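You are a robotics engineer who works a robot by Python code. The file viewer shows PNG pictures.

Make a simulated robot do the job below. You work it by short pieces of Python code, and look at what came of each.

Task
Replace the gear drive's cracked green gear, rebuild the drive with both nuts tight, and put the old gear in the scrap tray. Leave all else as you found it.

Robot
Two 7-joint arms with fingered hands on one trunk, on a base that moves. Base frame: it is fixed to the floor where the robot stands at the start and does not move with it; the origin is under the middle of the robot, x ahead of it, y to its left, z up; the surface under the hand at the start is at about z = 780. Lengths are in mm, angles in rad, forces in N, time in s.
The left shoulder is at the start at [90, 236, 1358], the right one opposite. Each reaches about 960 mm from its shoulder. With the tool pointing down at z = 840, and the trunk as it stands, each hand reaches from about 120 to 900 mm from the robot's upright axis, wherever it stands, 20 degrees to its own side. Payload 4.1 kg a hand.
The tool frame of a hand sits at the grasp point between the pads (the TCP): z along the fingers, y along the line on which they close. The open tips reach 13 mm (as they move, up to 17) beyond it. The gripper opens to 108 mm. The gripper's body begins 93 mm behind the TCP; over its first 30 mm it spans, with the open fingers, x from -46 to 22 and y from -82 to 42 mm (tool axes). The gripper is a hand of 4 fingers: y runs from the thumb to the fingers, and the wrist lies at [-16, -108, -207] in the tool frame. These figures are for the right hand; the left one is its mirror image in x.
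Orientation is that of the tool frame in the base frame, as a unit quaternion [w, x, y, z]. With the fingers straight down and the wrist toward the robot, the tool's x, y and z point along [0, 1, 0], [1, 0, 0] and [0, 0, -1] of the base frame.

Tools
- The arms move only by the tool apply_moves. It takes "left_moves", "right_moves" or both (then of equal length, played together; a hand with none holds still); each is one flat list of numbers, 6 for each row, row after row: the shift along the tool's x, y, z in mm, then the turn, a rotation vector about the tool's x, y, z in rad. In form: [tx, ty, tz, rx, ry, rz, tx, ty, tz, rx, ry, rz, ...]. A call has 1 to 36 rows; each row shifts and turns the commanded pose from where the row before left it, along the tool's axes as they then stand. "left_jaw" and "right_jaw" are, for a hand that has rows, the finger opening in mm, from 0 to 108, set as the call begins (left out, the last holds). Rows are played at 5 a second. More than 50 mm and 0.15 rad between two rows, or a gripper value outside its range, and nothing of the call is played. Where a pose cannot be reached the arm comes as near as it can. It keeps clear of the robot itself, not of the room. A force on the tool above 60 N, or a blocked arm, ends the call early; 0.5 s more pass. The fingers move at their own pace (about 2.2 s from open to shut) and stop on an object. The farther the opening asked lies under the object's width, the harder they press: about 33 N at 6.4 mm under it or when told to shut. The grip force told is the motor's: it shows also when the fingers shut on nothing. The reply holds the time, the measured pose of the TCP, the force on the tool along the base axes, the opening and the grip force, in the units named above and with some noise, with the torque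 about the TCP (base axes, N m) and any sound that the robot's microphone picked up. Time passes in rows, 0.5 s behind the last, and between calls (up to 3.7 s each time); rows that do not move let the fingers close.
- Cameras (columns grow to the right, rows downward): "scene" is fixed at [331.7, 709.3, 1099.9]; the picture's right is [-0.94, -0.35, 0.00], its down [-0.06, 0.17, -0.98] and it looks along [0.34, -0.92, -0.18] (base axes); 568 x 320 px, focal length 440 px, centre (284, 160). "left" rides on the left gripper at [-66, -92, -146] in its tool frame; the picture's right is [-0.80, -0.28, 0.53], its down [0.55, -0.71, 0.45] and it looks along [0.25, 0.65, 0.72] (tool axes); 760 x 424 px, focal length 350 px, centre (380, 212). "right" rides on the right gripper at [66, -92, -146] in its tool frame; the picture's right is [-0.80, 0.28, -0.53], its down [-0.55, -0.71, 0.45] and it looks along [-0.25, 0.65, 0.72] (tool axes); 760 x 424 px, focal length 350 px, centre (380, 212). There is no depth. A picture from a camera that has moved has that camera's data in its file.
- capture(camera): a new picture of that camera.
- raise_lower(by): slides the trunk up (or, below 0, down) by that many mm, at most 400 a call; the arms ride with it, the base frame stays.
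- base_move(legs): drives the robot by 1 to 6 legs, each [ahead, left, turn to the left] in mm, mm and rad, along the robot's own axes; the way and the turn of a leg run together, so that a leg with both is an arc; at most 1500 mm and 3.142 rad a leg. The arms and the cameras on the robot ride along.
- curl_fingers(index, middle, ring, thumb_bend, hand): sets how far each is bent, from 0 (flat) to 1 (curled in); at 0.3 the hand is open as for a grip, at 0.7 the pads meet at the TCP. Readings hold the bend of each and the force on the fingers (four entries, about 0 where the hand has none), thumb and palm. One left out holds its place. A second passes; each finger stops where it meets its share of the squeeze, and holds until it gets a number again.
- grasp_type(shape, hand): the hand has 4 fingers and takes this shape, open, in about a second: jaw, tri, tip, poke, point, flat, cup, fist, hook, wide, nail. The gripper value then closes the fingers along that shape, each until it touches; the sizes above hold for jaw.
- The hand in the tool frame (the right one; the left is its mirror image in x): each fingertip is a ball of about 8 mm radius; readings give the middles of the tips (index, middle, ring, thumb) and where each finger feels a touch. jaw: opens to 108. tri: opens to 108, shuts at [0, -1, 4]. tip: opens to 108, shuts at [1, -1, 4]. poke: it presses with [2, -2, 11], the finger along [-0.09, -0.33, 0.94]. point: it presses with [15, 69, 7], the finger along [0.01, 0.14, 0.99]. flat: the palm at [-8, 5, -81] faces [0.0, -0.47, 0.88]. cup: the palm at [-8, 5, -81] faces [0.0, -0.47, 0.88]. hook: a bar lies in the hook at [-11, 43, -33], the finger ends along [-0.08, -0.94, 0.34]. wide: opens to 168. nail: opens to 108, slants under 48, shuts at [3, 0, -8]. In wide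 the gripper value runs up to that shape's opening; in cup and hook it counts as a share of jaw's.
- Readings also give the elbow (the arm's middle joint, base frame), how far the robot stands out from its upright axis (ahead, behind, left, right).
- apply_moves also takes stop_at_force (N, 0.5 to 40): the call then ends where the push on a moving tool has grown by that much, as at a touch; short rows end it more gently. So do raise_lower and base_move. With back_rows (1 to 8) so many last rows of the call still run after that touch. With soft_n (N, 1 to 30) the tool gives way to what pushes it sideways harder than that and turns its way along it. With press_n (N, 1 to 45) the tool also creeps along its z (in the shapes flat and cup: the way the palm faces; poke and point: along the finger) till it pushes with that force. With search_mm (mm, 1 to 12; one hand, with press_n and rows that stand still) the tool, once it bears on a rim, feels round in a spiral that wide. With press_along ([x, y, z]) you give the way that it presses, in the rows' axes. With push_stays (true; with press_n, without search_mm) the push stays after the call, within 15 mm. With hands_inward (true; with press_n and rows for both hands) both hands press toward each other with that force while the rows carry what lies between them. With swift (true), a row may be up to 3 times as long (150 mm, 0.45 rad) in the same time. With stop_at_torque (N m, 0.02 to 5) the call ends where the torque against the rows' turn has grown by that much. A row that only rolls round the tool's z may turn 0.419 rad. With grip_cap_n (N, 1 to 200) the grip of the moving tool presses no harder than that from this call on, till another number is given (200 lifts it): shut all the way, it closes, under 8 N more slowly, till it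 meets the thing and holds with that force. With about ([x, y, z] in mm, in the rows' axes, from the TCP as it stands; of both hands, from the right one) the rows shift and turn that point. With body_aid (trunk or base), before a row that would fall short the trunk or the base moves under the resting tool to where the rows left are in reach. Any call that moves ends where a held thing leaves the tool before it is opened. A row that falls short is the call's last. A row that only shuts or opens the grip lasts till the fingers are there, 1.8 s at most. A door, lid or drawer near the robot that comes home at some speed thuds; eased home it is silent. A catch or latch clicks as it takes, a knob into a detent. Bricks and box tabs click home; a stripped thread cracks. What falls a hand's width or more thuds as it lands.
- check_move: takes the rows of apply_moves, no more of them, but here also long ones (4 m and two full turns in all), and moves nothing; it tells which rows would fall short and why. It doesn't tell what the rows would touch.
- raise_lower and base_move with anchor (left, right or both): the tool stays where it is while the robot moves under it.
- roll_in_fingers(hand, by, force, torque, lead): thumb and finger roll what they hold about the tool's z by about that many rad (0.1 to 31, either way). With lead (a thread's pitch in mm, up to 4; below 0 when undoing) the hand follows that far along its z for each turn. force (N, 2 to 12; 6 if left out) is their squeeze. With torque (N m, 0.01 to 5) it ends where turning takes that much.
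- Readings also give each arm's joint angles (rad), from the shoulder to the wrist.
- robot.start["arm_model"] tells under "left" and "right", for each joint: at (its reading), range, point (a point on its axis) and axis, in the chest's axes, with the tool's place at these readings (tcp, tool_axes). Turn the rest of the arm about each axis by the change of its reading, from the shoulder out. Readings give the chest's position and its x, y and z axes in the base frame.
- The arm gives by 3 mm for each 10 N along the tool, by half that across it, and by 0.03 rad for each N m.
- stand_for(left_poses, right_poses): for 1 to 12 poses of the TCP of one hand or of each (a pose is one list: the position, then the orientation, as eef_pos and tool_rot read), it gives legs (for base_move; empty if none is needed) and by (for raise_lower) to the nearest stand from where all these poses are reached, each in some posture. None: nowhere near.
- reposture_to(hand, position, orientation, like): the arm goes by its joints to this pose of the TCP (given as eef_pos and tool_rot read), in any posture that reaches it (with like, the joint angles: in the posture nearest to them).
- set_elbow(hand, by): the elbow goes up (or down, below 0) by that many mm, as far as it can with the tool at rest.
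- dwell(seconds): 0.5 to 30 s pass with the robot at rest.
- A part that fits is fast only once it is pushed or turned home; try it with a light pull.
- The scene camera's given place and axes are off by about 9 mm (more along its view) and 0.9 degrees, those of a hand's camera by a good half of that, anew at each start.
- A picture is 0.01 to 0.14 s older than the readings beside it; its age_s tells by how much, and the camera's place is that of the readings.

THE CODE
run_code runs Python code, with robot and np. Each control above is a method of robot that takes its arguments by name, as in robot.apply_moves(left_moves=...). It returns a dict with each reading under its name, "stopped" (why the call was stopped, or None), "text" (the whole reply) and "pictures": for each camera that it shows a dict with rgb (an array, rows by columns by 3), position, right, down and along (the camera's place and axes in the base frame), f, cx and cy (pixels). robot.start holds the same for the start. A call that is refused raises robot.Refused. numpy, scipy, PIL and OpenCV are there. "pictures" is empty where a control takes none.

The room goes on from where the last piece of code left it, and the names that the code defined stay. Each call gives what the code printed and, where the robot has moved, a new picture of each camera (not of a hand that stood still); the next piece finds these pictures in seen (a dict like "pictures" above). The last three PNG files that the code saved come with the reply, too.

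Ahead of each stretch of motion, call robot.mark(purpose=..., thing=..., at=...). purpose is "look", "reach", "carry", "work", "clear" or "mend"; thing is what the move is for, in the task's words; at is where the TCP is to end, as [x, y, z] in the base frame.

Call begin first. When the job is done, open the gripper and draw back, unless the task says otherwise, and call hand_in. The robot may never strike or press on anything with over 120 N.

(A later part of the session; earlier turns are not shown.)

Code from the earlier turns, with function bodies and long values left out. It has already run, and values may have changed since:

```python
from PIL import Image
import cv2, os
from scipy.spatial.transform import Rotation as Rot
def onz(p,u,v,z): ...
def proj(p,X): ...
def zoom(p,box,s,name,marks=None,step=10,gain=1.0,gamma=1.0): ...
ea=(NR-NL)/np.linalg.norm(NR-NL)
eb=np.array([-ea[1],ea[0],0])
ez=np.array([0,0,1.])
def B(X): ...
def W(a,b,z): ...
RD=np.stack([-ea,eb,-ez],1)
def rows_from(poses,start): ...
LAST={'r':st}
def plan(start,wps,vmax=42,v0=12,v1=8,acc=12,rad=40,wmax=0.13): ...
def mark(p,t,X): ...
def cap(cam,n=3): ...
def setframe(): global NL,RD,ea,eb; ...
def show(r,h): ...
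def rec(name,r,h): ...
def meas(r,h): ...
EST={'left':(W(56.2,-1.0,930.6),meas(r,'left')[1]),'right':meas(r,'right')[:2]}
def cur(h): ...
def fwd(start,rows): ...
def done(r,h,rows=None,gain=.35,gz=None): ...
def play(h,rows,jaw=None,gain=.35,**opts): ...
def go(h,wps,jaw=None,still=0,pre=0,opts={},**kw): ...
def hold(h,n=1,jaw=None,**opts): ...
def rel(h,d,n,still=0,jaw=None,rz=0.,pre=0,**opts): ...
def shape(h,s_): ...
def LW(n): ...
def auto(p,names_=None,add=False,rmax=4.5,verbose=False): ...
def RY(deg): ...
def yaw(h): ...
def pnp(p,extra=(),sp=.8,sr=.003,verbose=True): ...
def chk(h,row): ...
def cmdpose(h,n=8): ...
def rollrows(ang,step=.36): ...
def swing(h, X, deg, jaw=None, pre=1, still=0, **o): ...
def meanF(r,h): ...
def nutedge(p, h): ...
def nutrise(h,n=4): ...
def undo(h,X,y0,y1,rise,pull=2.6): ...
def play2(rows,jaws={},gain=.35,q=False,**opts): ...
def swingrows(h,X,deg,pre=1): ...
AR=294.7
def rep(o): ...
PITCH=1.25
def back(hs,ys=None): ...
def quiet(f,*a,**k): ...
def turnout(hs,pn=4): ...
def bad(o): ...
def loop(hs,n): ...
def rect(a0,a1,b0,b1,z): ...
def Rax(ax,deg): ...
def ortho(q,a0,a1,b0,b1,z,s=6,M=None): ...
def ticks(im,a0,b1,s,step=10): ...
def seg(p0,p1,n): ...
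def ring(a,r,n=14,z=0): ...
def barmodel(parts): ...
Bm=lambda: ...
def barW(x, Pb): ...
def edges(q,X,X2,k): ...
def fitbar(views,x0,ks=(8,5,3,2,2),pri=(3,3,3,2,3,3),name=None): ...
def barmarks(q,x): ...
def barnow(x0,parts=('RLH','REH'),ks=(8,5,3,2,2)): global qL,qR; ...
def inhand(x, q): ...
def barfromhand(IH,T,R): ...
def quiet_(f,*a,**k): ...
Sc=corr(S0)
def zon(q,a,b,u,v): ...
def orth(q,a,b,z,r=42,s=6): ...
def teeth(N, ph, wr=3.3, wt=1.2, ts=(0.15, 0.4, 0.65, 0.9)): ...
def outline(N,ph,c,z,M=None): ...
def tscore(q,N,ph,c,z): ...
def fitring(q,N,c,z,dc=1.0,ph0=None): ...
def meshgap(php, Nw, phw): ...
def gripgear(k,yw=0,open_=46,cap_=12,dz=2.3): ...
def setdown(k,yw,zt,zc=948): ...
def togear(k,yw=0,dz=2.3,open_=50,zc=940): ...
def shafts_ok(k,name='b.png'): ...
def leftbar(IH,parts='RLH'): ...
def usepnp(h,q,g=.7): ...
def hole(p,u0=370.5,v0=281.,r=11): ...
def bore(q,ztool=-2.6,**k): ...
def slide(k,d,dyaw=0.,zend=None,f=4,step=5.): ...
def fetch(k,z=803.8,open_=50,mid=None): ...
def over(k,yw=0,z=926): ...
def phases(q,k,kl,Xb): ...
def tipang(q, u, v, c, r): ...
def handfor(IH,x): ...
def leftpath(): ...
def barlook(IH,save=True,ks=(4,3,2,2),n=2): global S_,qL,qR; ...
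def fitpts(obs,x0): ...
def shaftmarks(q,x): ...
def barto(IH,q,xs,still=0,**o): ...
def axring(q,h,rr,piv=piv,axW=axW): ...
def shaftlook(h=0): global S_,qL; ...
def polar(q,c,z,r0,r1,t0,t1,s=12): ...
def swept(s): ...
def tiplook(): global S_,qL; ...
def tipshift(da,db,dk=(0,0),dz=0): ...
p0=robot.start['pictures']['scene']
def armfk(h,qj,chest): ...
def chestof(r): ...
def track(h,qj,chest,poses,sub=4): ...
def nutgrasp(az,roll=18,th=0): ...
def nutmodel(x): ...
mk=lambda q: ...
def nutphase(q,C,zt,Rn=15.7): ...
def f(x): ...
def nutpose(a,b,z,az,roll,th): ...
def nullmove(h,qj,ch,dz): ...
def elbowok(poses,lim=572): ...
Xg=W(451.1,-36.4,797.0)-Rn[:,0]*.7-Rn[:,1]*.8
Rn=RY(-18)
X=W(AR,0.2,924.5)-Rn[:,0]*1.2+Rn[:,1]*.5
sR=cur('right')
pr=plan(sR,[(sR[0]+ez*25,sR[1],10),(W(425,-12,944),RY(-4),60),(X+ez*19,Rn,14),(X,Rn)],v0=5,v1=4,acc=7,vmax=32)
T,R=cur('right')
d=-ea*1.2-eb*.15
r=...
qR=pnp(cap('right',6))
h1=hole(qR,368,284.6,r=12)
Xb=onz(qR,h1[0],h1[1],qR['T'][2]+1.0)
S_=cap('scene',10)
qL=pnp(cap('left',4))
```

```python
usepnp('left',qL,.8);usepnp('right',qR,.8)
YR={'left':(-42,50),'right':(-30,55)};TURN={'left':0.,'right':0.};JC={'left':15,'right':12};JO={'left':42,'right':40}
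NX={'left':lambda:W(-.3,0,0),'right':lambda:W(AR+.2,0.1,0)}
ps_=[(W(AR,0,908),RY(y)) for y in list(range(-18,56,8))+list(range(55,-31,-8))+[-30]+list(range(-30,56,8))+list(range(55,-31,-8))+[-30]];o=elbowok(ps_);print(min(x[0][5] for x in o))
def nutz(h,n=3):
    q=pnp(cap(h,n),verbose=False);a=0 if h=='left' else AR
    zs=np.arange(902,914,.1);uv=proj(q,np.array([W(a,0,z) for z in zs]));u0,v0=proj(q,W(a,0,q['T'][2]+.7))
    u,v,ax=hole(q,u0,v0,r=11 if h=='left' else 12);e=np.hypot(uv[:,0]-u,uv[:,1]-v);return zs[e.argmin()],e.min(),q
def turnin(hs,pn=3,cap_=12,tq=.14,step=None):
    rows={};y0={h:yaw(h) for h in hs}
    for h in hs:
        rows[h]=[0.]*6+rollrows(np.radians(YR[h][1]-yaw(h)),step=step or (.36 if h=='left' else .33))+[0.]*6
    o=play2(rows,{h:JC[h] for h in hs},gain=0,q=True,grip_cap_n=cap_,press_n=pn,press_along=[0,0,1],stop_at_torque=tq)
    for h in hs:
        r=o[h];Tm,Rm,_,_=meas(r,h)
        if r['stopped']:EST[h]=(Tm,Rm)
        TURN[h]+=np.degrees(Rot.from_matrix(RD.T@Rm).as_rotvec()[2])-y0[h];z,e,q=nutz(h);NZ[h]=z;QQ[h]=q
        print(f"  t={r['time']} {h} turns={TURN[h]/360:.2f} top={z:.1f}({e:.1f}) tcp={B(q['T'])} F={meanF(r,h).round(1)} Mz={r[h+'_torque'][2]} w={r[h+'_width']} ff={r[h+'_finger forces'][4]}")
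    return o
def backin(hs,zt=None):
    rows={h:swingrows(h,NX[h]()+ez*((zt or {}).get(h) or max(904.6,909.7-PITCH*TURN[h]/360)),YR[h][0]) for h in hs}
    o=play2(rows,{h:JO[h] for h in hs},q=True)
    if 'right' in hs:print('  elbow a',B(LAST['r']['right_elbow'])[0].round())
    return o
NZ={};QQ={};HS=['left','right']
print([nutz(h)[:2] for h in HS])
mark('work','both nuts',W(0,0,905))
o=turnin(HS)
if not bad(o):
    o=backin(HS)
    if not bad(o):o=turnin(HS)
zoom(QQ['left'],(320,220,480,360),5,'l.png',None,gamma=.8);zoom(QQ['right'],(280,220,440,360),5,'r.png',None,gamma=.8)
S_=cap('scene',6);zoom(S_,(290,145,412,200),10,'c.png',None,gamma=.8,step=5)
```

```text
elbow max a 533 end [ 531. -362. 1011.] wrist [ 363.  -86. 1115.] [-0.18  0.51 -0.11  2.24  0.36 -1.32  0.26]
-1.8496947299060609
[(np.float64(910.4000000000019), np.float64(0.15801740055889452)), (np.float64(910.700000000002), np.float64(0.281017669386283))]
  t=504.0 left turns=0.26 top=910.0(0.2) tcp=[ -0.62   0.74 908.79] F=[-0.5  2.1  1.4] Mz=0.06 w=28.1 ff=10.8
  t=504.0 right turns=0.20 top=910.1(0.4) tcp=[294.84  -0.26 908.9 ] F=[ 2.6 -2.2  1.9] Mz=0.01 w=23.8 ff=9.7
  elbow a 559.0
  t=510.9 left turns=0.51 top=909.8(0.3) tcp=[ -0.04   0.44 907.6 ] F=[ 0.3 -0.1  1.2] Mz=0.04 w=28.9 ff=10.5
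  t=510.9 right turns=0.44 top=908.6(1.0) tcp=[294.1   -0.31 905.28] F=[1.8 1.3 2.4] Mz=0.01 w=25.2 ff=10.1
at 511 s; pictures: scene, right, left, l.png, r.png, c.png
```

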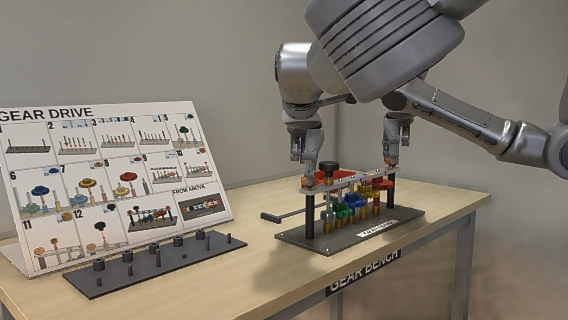

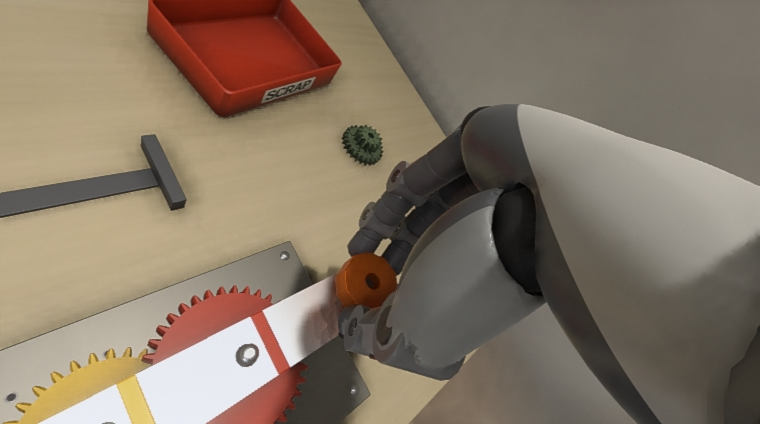

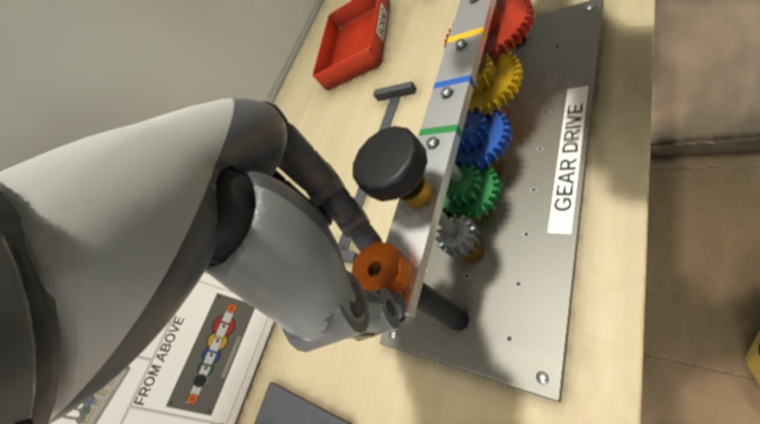

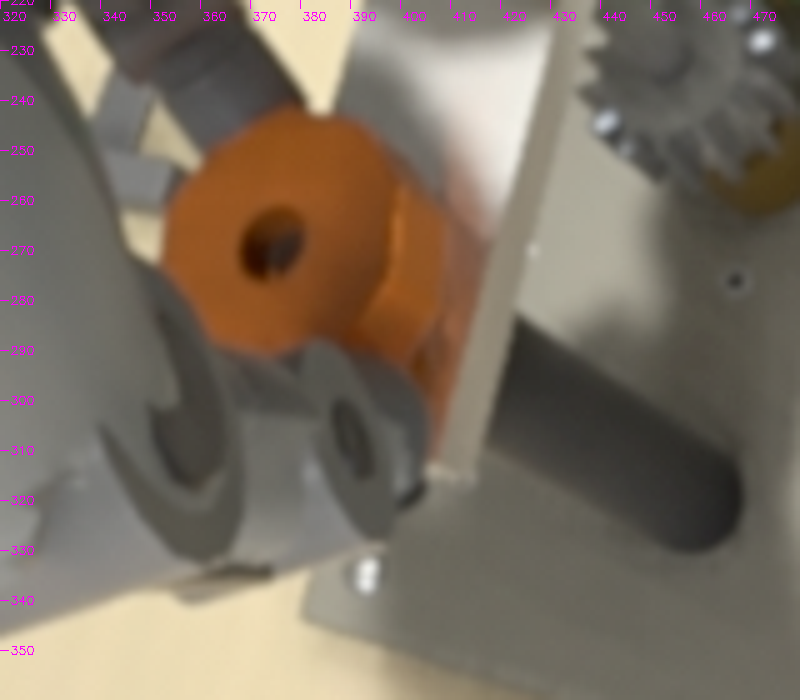

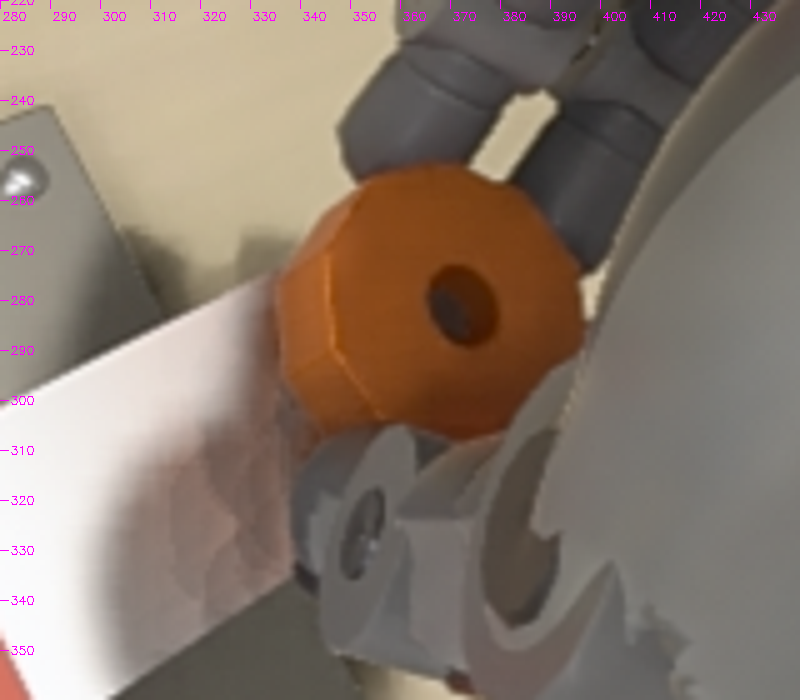

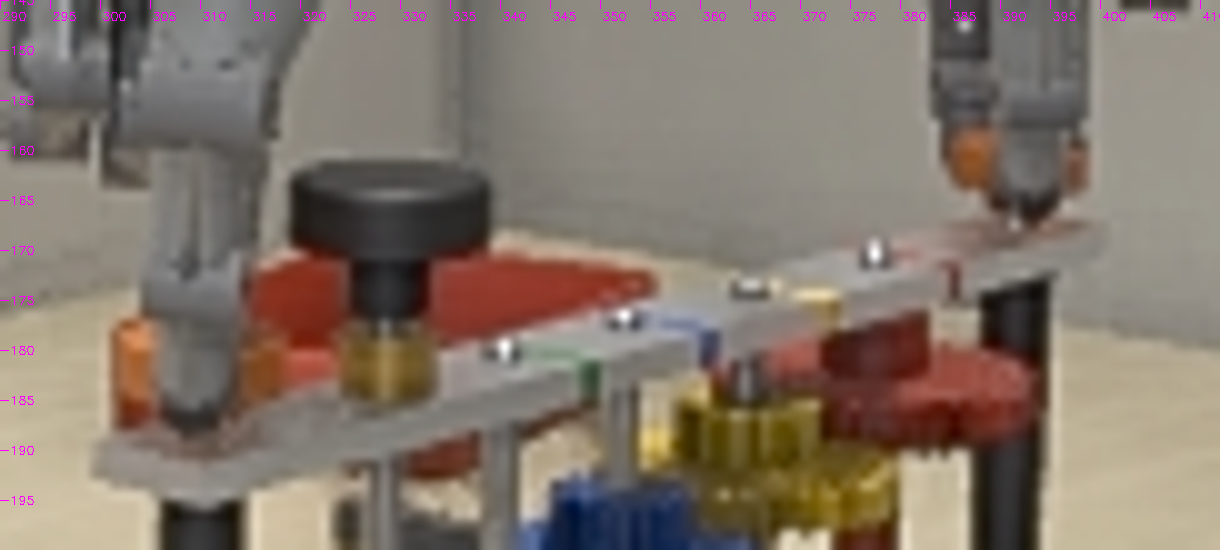

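```python
YR['right']=(-25,55)
def turnin(hs,cap_=12,tq=.14,step=None,pre=.7,y1=None,still=1):
    rows={};y0={h:yaw(h) for h in hs}
    for h in hs:
        rows[h]=[0.]*6+[0,0,pre,0,0,0]+rollrows(np.radians((y1 or {}).get(h,YR[h][1])-yaw(h)),step=step or (.36 if h=='left' else .33))+[0.]*6*still
    o=play2(rows,{h:JC[h] for h in hs},gain=0,q=True,grip_cap_n=cap_,stop_at_torque=tq)
    for h in hs:
        r=o[h];Tm,Rm,_,_=meas(r,h)
        if r['stopped']:EST[h]=(Tm,Rm)
        TURN[h]+=np.degrees(Rot.from_matrix(RD.T@Rm).as_rotvec()[2])-y0[h];z,e,q=nutz(h);NZ[h]=z;QQ[h]=q
        print(f"  t={r['time']} {h} turns={TURN[h]/360:.2f} top={z:.1f}({e:.1f}) tcp={B(q['T'])} F={meanF(r,h).round(1)} Mz={r[h+'_torque'][2]} w={r[h+'_width']} ff={r[h+'_finger forces'][4]}")
    return o
def backin(hs):
    rows={h:swingrows(h,NX[h]()+ez*max(904.9,909.6-PITCH*TURN[h]/360),YR[h][0]) for h in hs}
    o=play2(rows,{h:JO[h] for h in hs},q=True)
    global ELB;ELB=B(LAST['r']['right_elbow'])[0].round()
    if 'right' in hs:print('  elbow a',ELB,'t',LAST['r']['time'])
    return o
def run(hs,n):
    for i in range(n):
        o=backin(hs)
        if bad(o):return o
        o=turnin(hs)
        if bad(o) or ELB>572:return o
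    return o
def nutpics():
    global S_
    zoom(QQ['left'],(320,220,480,360),5,'l.png',None,gamma=.8);zoom(QQ['right'],(280,220,440,360),5,'r.png',None,gamma=.8)
    S_=cap('scene',6);zoom(S_,(290,145,412,200),10,'c.png',None,gamma=.8,step=5)
o=run(HS,4);nutpics()
```

```text
elbow a 547.0 t 513.6
  t=516.3 left turns=0.77 top=909.5(0.1) tcp=[ -0.11   0.68 908.5 ] F=[ 0.5 -0.2  1.5] Mz=0.0 w=26.0 ff=10.9
  t=516.3 right turns=0.66 top=908.7(1.0) tcp=[293.74  -0.37 907.08] F=[-0.2  0.4  0.8] Mz=0.02 w=24.7 ff=10.0
  elbow a 566.0 t 519.2
  t=521.9 left turns=1.02 top=909.3(0.1) tcp=[ -0.     0.9  908.19] F=[ 0.8  0.5 -0.4] Mz=0.04 w=27.3 ff=9.6
  t=521.9 right turns=0.88 top=908.7(1.3) tcp=[294.46  -0.67 907.32] F=[ 2.7 -0.6  0.9] Mz=-0.01 w=23.0 ff=11.1
  elbow a 561.0 t 524.8
  t=527.5 left turns=1.28 top=909.1(0.1) tcp=[  0.06   0.77 908.03] F=[ 1.8  0.3 -0.4] Mz=0.05 w=25.4 ff=11.3
  t=527.5 right turns=1.10 top=910.0(0.4) tcp=[294.17  -0.98 908.86] F=[-1.   1.  -0.2] Mz=0.0 w=23.4 ff=10.6
  elbow a 563.0 t 530.4
  t=533.8 left turns=1.53 top=908.9(0.4) tcp=[ -0.08   0.29 908.06] F=[-0.1  0.3  1.5] Mz=0.03 w=27.5 ff=11.1
  t=533.8 right turns=1.33 top=908.7(0.8) tcp=[294.04  -1.23 907.36] F=[0.1 1.6 0.3] Mz=0.03 w=24.1 ff=9.2
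at 534 s; pictures: scene, l.png, r.png, c.png
```

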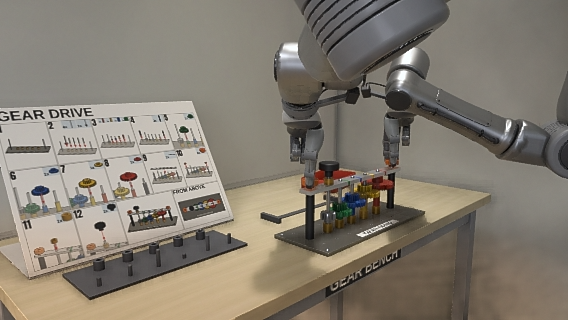

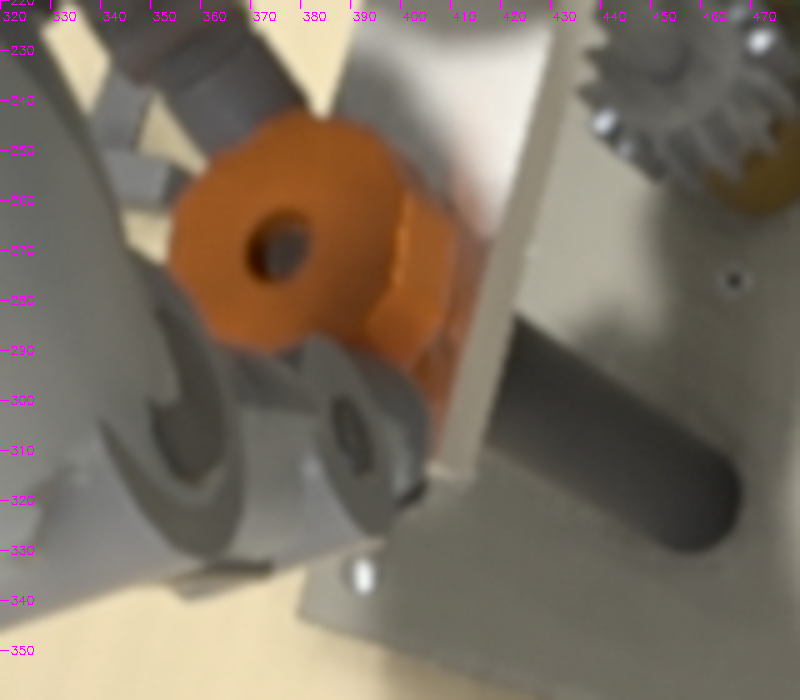

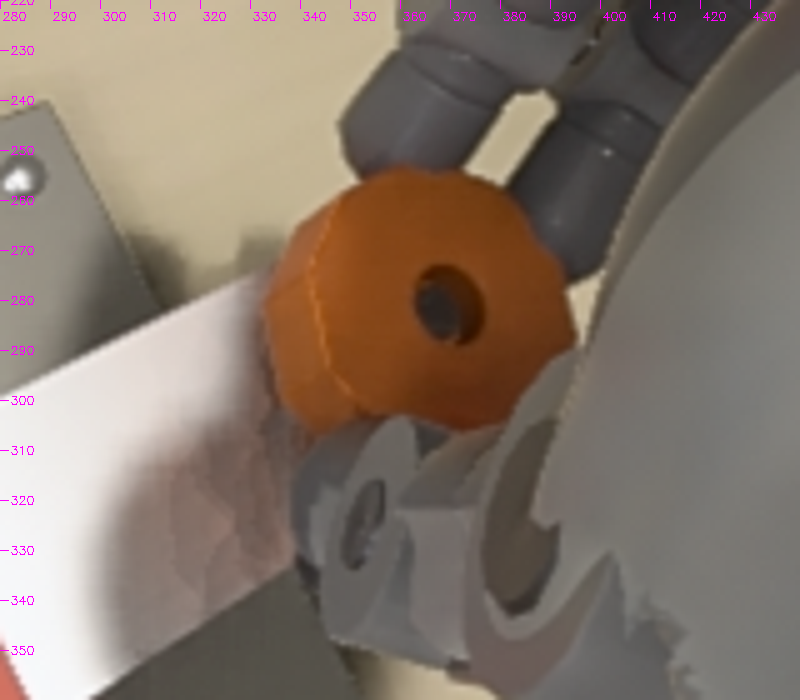

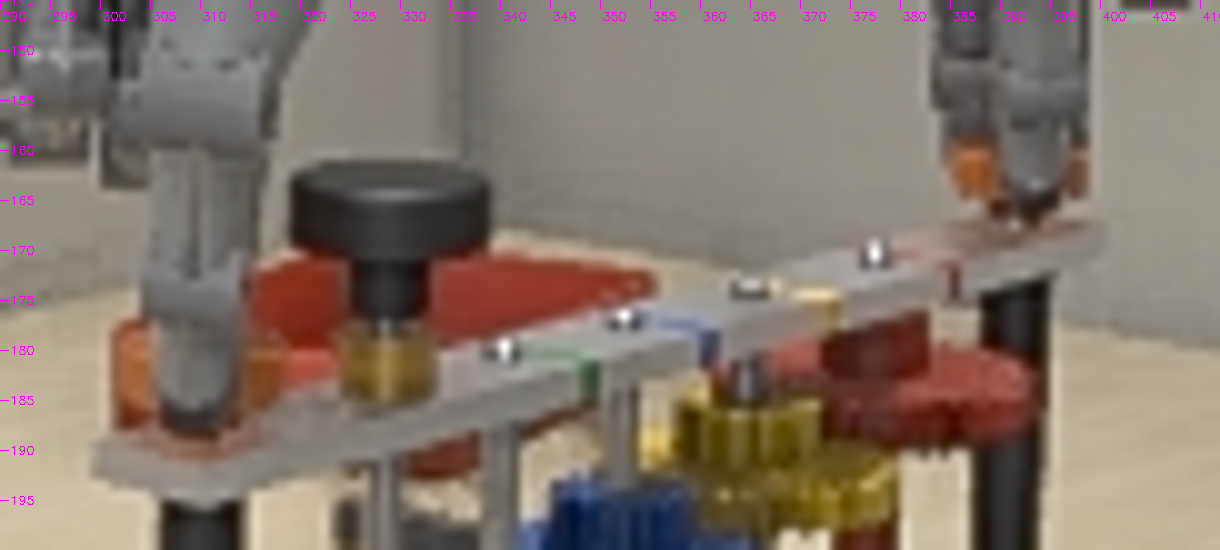

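```python
o=run(HS,8);nutpics()
```

```text
elbow a 560.0 t 536.7
  t=539.6 left turns=1.79 top=908.4(0.1) tcp=[ -0.15  -0.14 906.83] F=[1.  1.5 0.1] Mz=0.06 w=26.9 ff=10.3
  t=539.6 right turns=1.55 top=908.2(1.0) tcp=[294.48  -0.83 907.63] F=[ 1.9 -0.2  1.8] Mz=0.02 w=21.6 ff=11.3
  elbow a 562.0 t 543.2
  t=545.9 left turns=2.04 top=907.8(0.7) tcp=[  0.14   0.84 907.53] F=[ 1.7 -0.3  2.1] Mz=0.03 w=24.4 ff=11.0
  t=545.9 right turns=1.77 top=907.5(0.8) tcp=[293.92  -0.92 905.99] F=[-0.5  3.2 -0.3] Mz=0.07 w=24.4 ff=10.8
  elbow a 562.0 t 548.8
  t=551.5 left turns=2.30 top=907.8(0.1) tcp=[ -0.     1.03 907.43] F=[ 2.3 -0.8 -0.7] Mz=0.04 w=25.3 ff=10.1
  t=551.5 right turns=1.99 top=906.7(1.3) tcp=[294.27  -1.28 906.28] F=[ 0.2 -2.4  0.7] Mz=0.04 w=26.1 ff=10.0
  elbow a 562.0 t 554.4
  t=557.1 left turns=2.55 top=906.7(0.2) tcp=[ -0.39  -0.02 906.96] F=[-1.  -0.5  1.2] Mz=0.05 w=27.1 ff=11.1
  t=557.1 right turns=2.21 top=907.0(1.2) tcp=[294.58  -1.43 905.9 ] F=[ 2.4 -1.7  0.3] Mz=0.01 w=25.6 ff=10.2
  elbow a 559.0 t 560.0
  t=562.7 left turns=2.81 top=906.5(0.1) tcp=[ -0.65   0.62 906.4 ] F=[ 1.9 -0.3 -1.1] Mz=0.02 w=29.0 ff=9.8
  t=562.7 right turns=2.43 top=905.2(0.3) tcp=[294.11  -1.47 904.53] F=[ 1.  -0.8 -0.7] Mz=0.01 w=25.2 ff=10.3
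  elbow a 556.0 t 565.4
  t=568.1 left turns=3.07 top=906.3(0.0) tcp=[ -0.24   1.2  905.43] F=[-0.6  1.7 -0.9] Mz=0.03 w=29.6 ff=9.6
  t=568.1 right turns=2.66 top=908.3(0.1) tcp=[295.89  -0.98 906.15] F=[ 1.7 -0.6  1.7] Mz=0.04 w=21.2 ff=10.8
  elbow a 555.0 t 571.0
  t=573.7 left turns=3.32 top=906.5(0.2) tcp=[ -0.43   0.86 906.34] F=[0.6 0.2 1.5] Mz=0.02 w=28.7 ff=6.5
  t=573.7 right turns=2.88 top=906.9(0.5) tcp=[294.71  -1.26 906.05] F=[ 1.8 -1.7 -0.1] Mz=0.01 w=24.7 ff=9.0
  elbow a 572.0 t 576.6
  t=579.3 left turns=3.58 top=906.3(0.1) tcp=[  0.61   0.77 905.75] F=[ 0.5 -0.1  1.3] Mz=0.04 w=26.4 ff=11.2
  t=579.3 right turns=3.10 top=906.3(1.4) tcp=[294.75  -0.71 905.64] F=[ 2.7 -1.3  1.1] Mz=0.04 w=23.7 ff=10.6
at 579 s; pictures: scene, l.png, r.png, c.png
```

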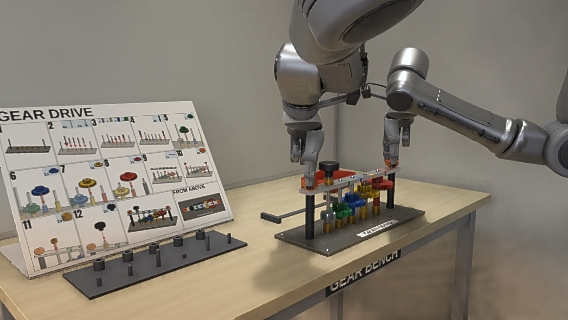

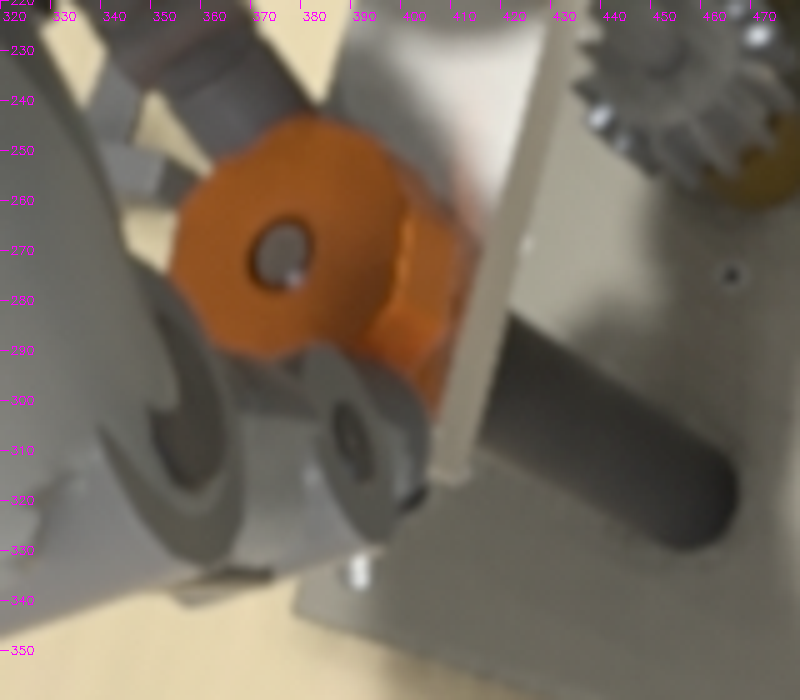

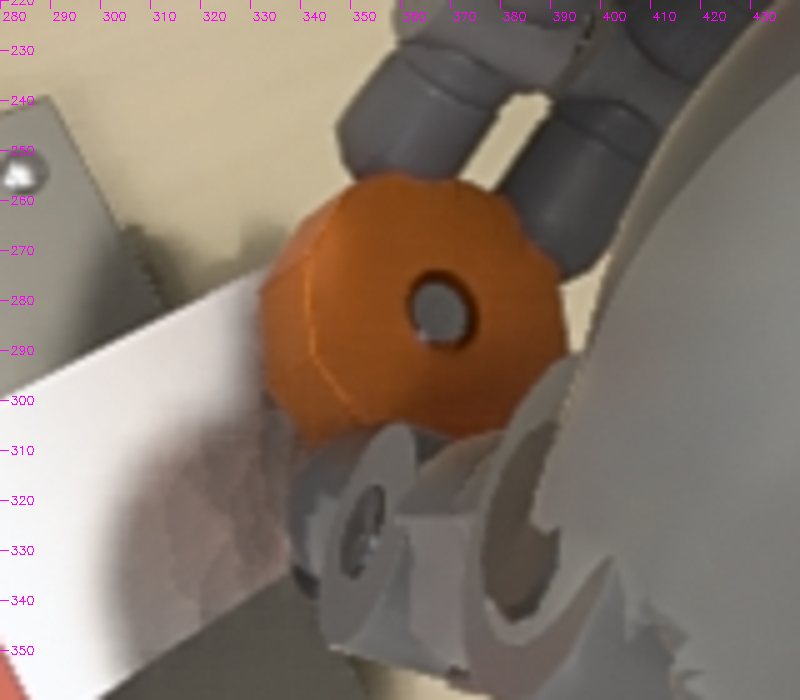

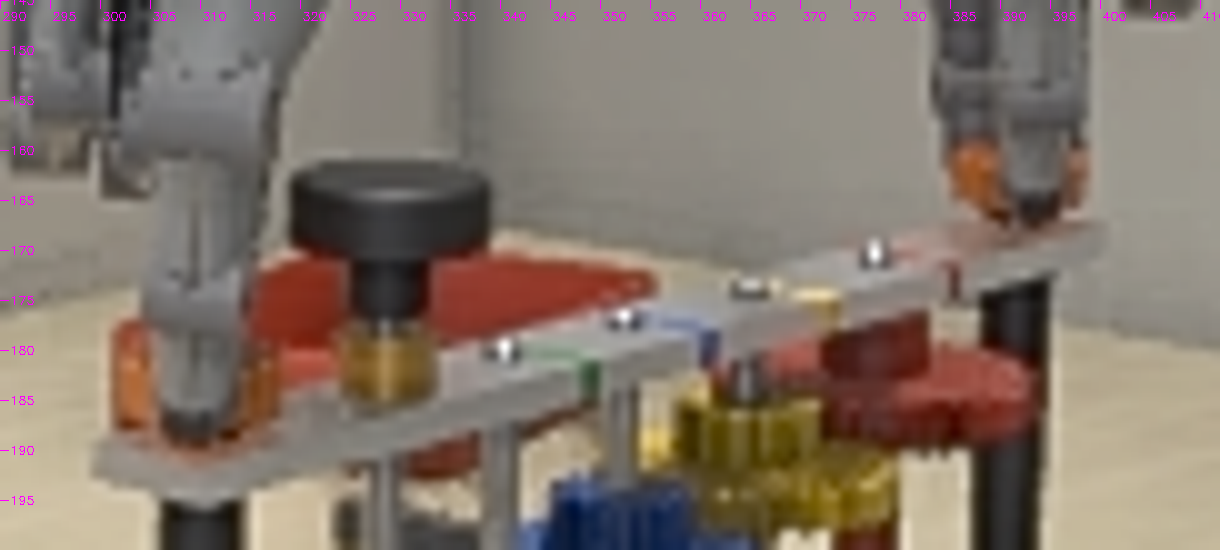

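```python
YR['right']=(-18,55)
o=run(HS,4);nutpics()
```

```text
elbow a 552.0 t 582.2
  t=584.9 left turns=3.83 top=905.9(0.0) tcp=[  0.06   0.62 904.51] F=[ 0.7 -0.4 -0.9] Mz=0.02 w=24.8 ff=11.2
  t=584.9 right turns=3.30 top=906.6(0.2) tcp=[295.41  -1.32 904.68] F=[0.4 2.  0. ] Mz=0.02 w=23.5 ff=9.9
  elbow a 554.0 t 587.8
  t=590.5 left turns=4.09 top=905.7(0.1) tcp=[  0.33   0.93 904.58] F=[ 1.2 -0.5  0.6] Mz=0.02 w=28.0 ff=10.1
  t=590.5 right turns=3.51 top=905.2(0.8) tcp=[295.03  -1.15 904.17] F=[ 1.8 -0.1  2.3] Mz=0.02 w=22.3 ff=11.2
  elbow a 551.0 t 593.7
   > stopped in row 8 (left hand): the torque grew by the amount asked; the commanded pose is now the measured one
STOPPED stopped in row 8 (left hand): the torque grew by the amount asked; the commanded pose is now the measured one
   > stopped in row 8 (left hand): the torque grew by the amount asked; the commanded pose is now the measured one
STOPPED stopped in row 8 (left hand): the torque grew by the amount asked; the commanded pose is now the measured one
  t=596.3 left turns=4.31 top=905.7(0.1) tcp=[  0.15   0.44 903.73] F=[-1.3  2.6 -0.6] Mz=-0.01 w=24.6 ff=10.2
  t=596.3 right turns=3.71 top=905.7(0.9) tcp=[294.17  -1.47 904.41] F=[ 0.2 -3.5  0.2] Mz=-0.02 w=26.3 ff=10.0
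at 596 s; pictures: scene, left, l.png, r.png, c.png
```

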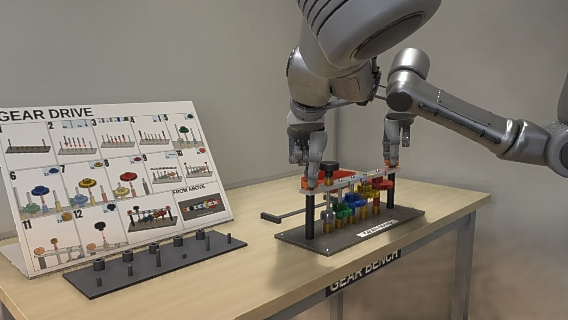

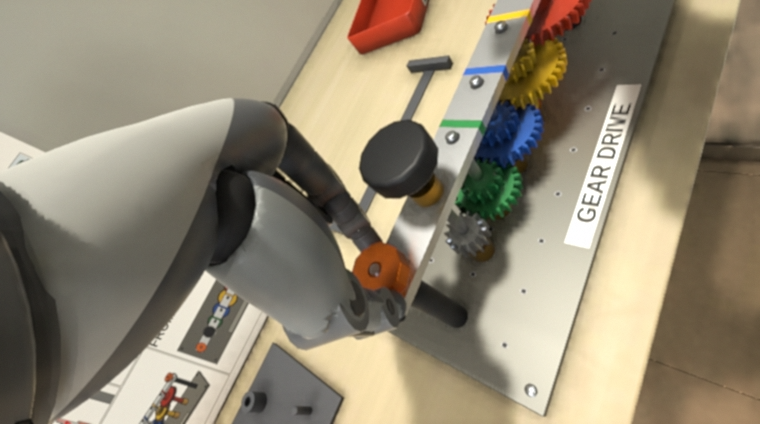

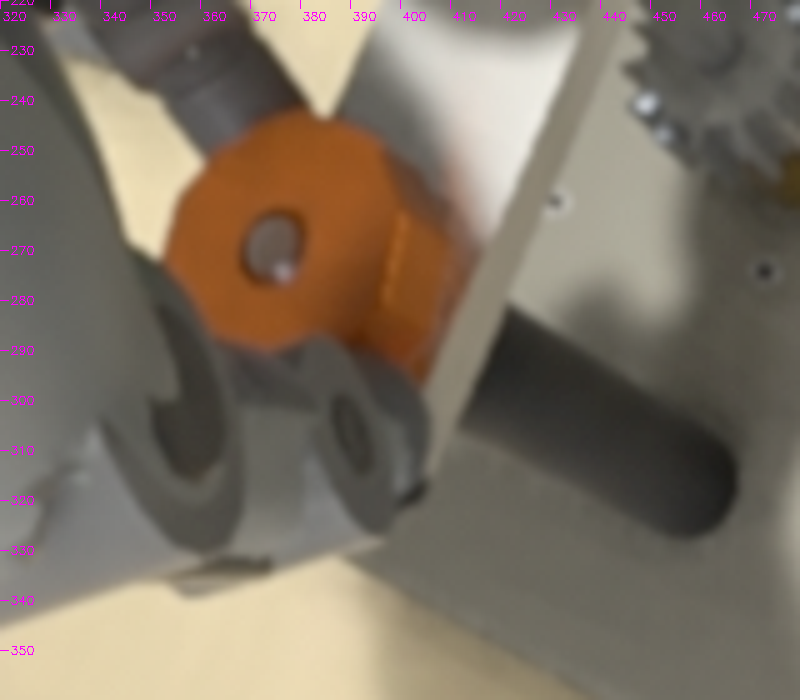

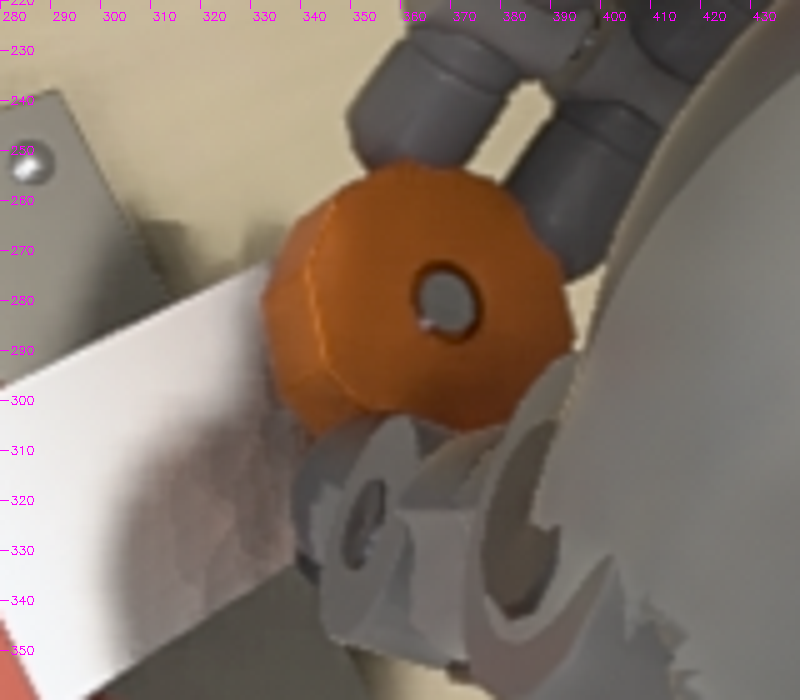

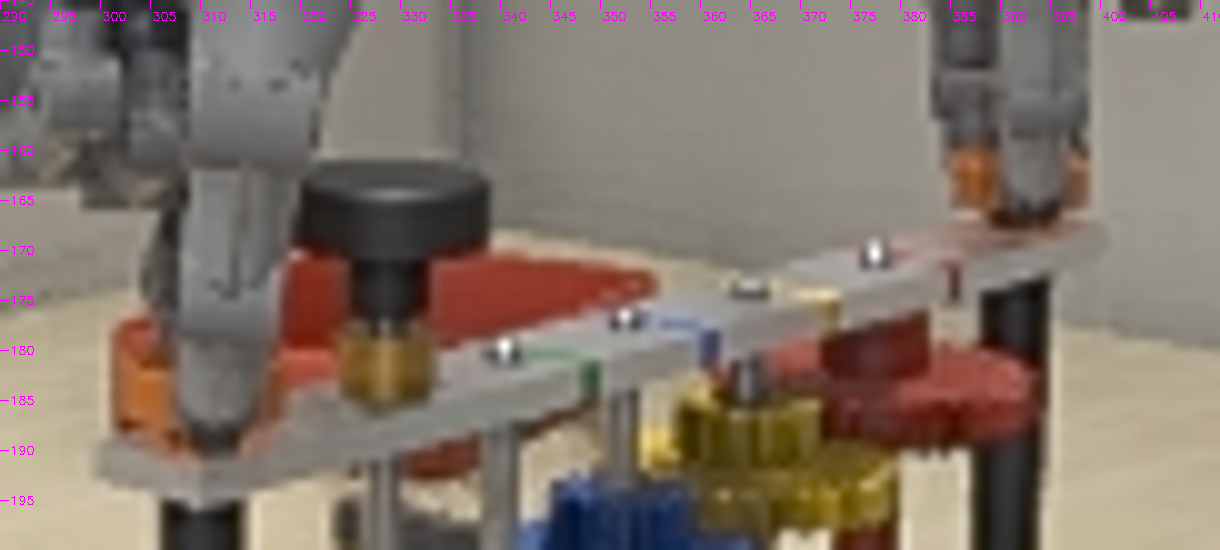

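```python
mark('work','right nut',W(AR,0,904.5))
o=run(['right'],5);QQ['left']=pnp(cap('left',3),verbose=False);nutpics();print(yaw('left'),yaw('right'))
```

```text
elbow a 550.0 t 599.2
  t=601.7 right turns=3.91 top=906.3(0.4) tcp=[296.67  -1.8  902.81] F=[ 0.4 -4.   0.8] Mz=-0.01 w=26.7 ff=10.4
  elbow a 550.0 t 604.9
  t=607.6 right turns=4.11 top=905.0(0.7) tcp=[295.93   0.05 902.39] F=[-0.  -2.6  0.3] Mz=0.05 w=23.2 ff=11.4
  elbow a 547.0 t 610.3
   > stopped in row 7 (right hand): the torque grew by the amount asked; the commanded pose is now the measured one
STOPPED stopped in row 7 (right hand): the torque grew by the amount asked; the commanded pose is now the measured one
  t=613.0 right turns=4.31 top=906.2(1.1) tcp=[295.47  -0.76 904.05] F=[ 0.8 -1.2  0.6] Mz=0.2 w=23.3 ff=11.1
40.061426869409544 54.11634571865239
at 613 s; pictures: scene, l.png, r.png, c.png
```

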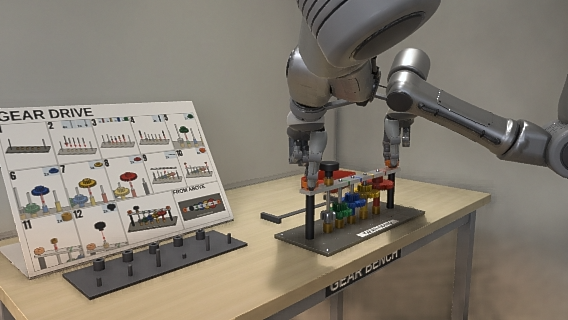

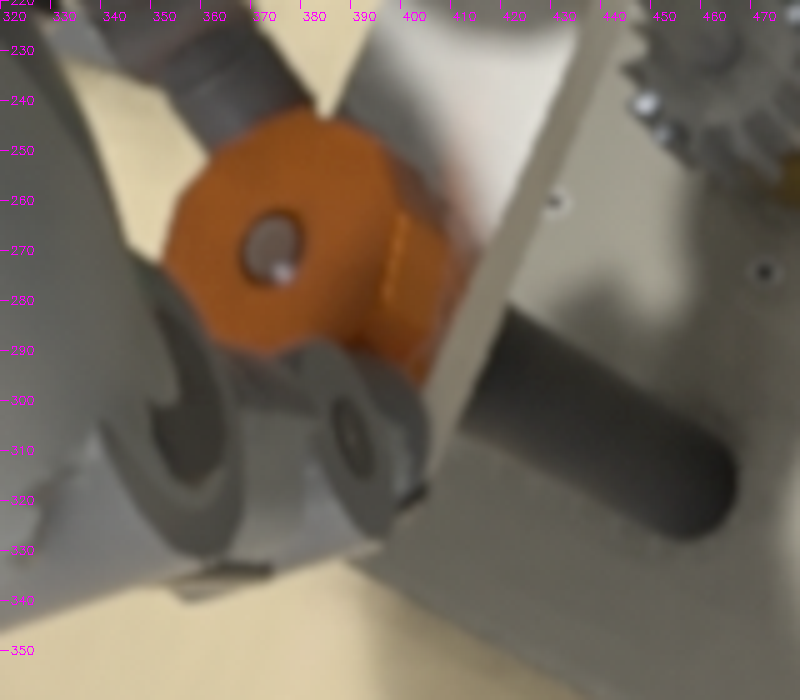

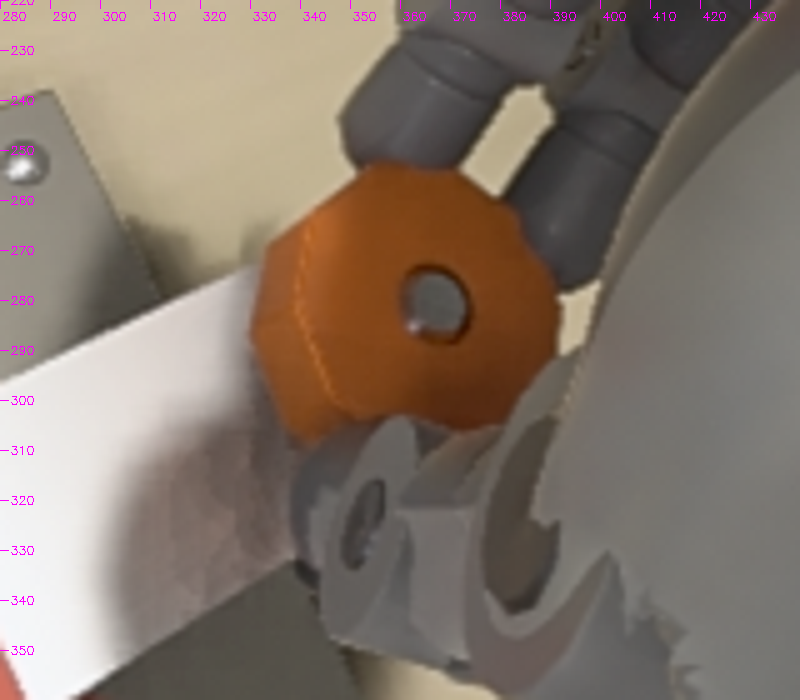

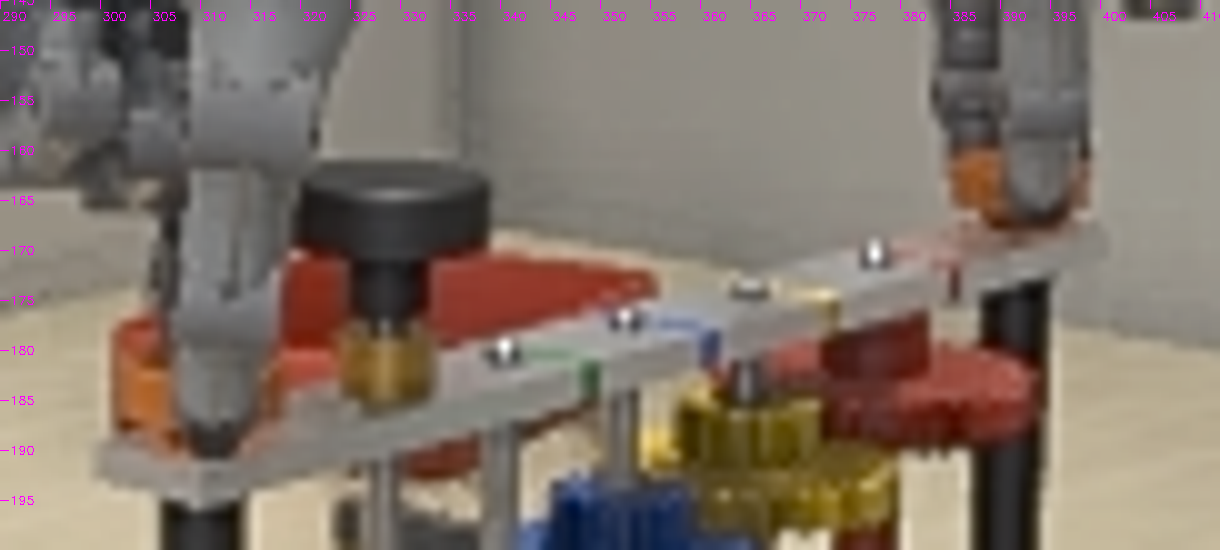

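```python
def phaseview(h,name,zt=905.8):
    q=pnp(cap(h,8),verbose=False);a=0 if h=='left' else AR
    im=ortho(q,a-22,a+22,-22,22,zt,s=16).copy();im=(np.clip(im/255*1.3,0,1)**.8*255).astype(np.uint8)
    for t in range(0,360,10):
        d=np.array([np.cos(np.radians(t)),-np.sin(np.radians(t))]);cv2.line(im,tuple((352+d*275).astype(int)),tuple((352+d*290).astype(int)),(0,255,255),1);cv2.putText(im,str(t),tuple((340+d*312).astype(int)+[0,16]),0,.4,(0,255,255),1)
    Image.fromarray(im).save(name);return q
mark('work','left nut',W(0,0,904.5))
qL=phaseview('left','a.png');usepnp('left',qL,.8)
r=play('left',swingrows('left',W(-.2,0,905.0),6),jaw=42)
qL=phaseview('left','b.png')
r=play('left',[0.]*18+[0,0,0,0,0,.06]*11+[0.]*12,jaw=15,gain=0,grip_cap_n=13,stop_at_torque=.22)
Tm,Rm,_,_=meas(r,'left');EST['left']=(Tm,Rm);print(yaw('left'))
qL=phaseview('left','c.png')
```

```text
t=616.1 left est=[  0.54   0.06 905.19] pred=[ -0.2   0.  905. ] read=[  2.85  -0.03 904.7 ] cam=[  0.97   0.38 906.37] rot=[0.01 0.19 6.01]
   Fabz=[ 0.08 -0.18  0.4 ] Mabz=[0.04, 0.01, 0.03] w=42.5 g=0.0 stop=None
   tips [[0.6, 28.6, 4.6], [8.5, -3.7, -51.3], [27.5, -7.3, -59.8], [1.7, -28.1, 3.0]] ff [0.0, 0.0, 0.1, 0.0, 0.1, 0.1]
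   > stops so far: 2
t=618.5 left est=[  2.31  -0.6  905.73] pred=[  0.54   0.06 905.19] read=[  2.92  -0.43 904.6 ] cam=[  2.58  -1.09 906.87] rot=[-0.17  0.25 13.58]
   Fabz=[-0.98  0.22  0.1 ] Mabz=[-0.0, -0.01, 0.18] w=26.2 g=13.4 stop=stopped in row 7 (left hand): the torque grew by the amount asked; the commanded pose is now the measured one
   tips [[-0.4, 21.2, 3.7], [8.3, -3.6, -63.3], [27.7, -3.3, -71.0], [1.3, -19.7, 2.6]] ff [12.8, 0.0, 0.0, 0.1, 12.2, 0.1]
   > left_touch: [[-0.2, 16.5, 4.3], -, -, [1.8, -15.5, 2.4]]
   > stops so far: 2
   > stopped in row 7 (left hand): the torque grew by the amount asked; the commanded pose is now the measured one
13.583873284890977
at 619 s; pictures: scene, left, a.png, b.png, c.png
```

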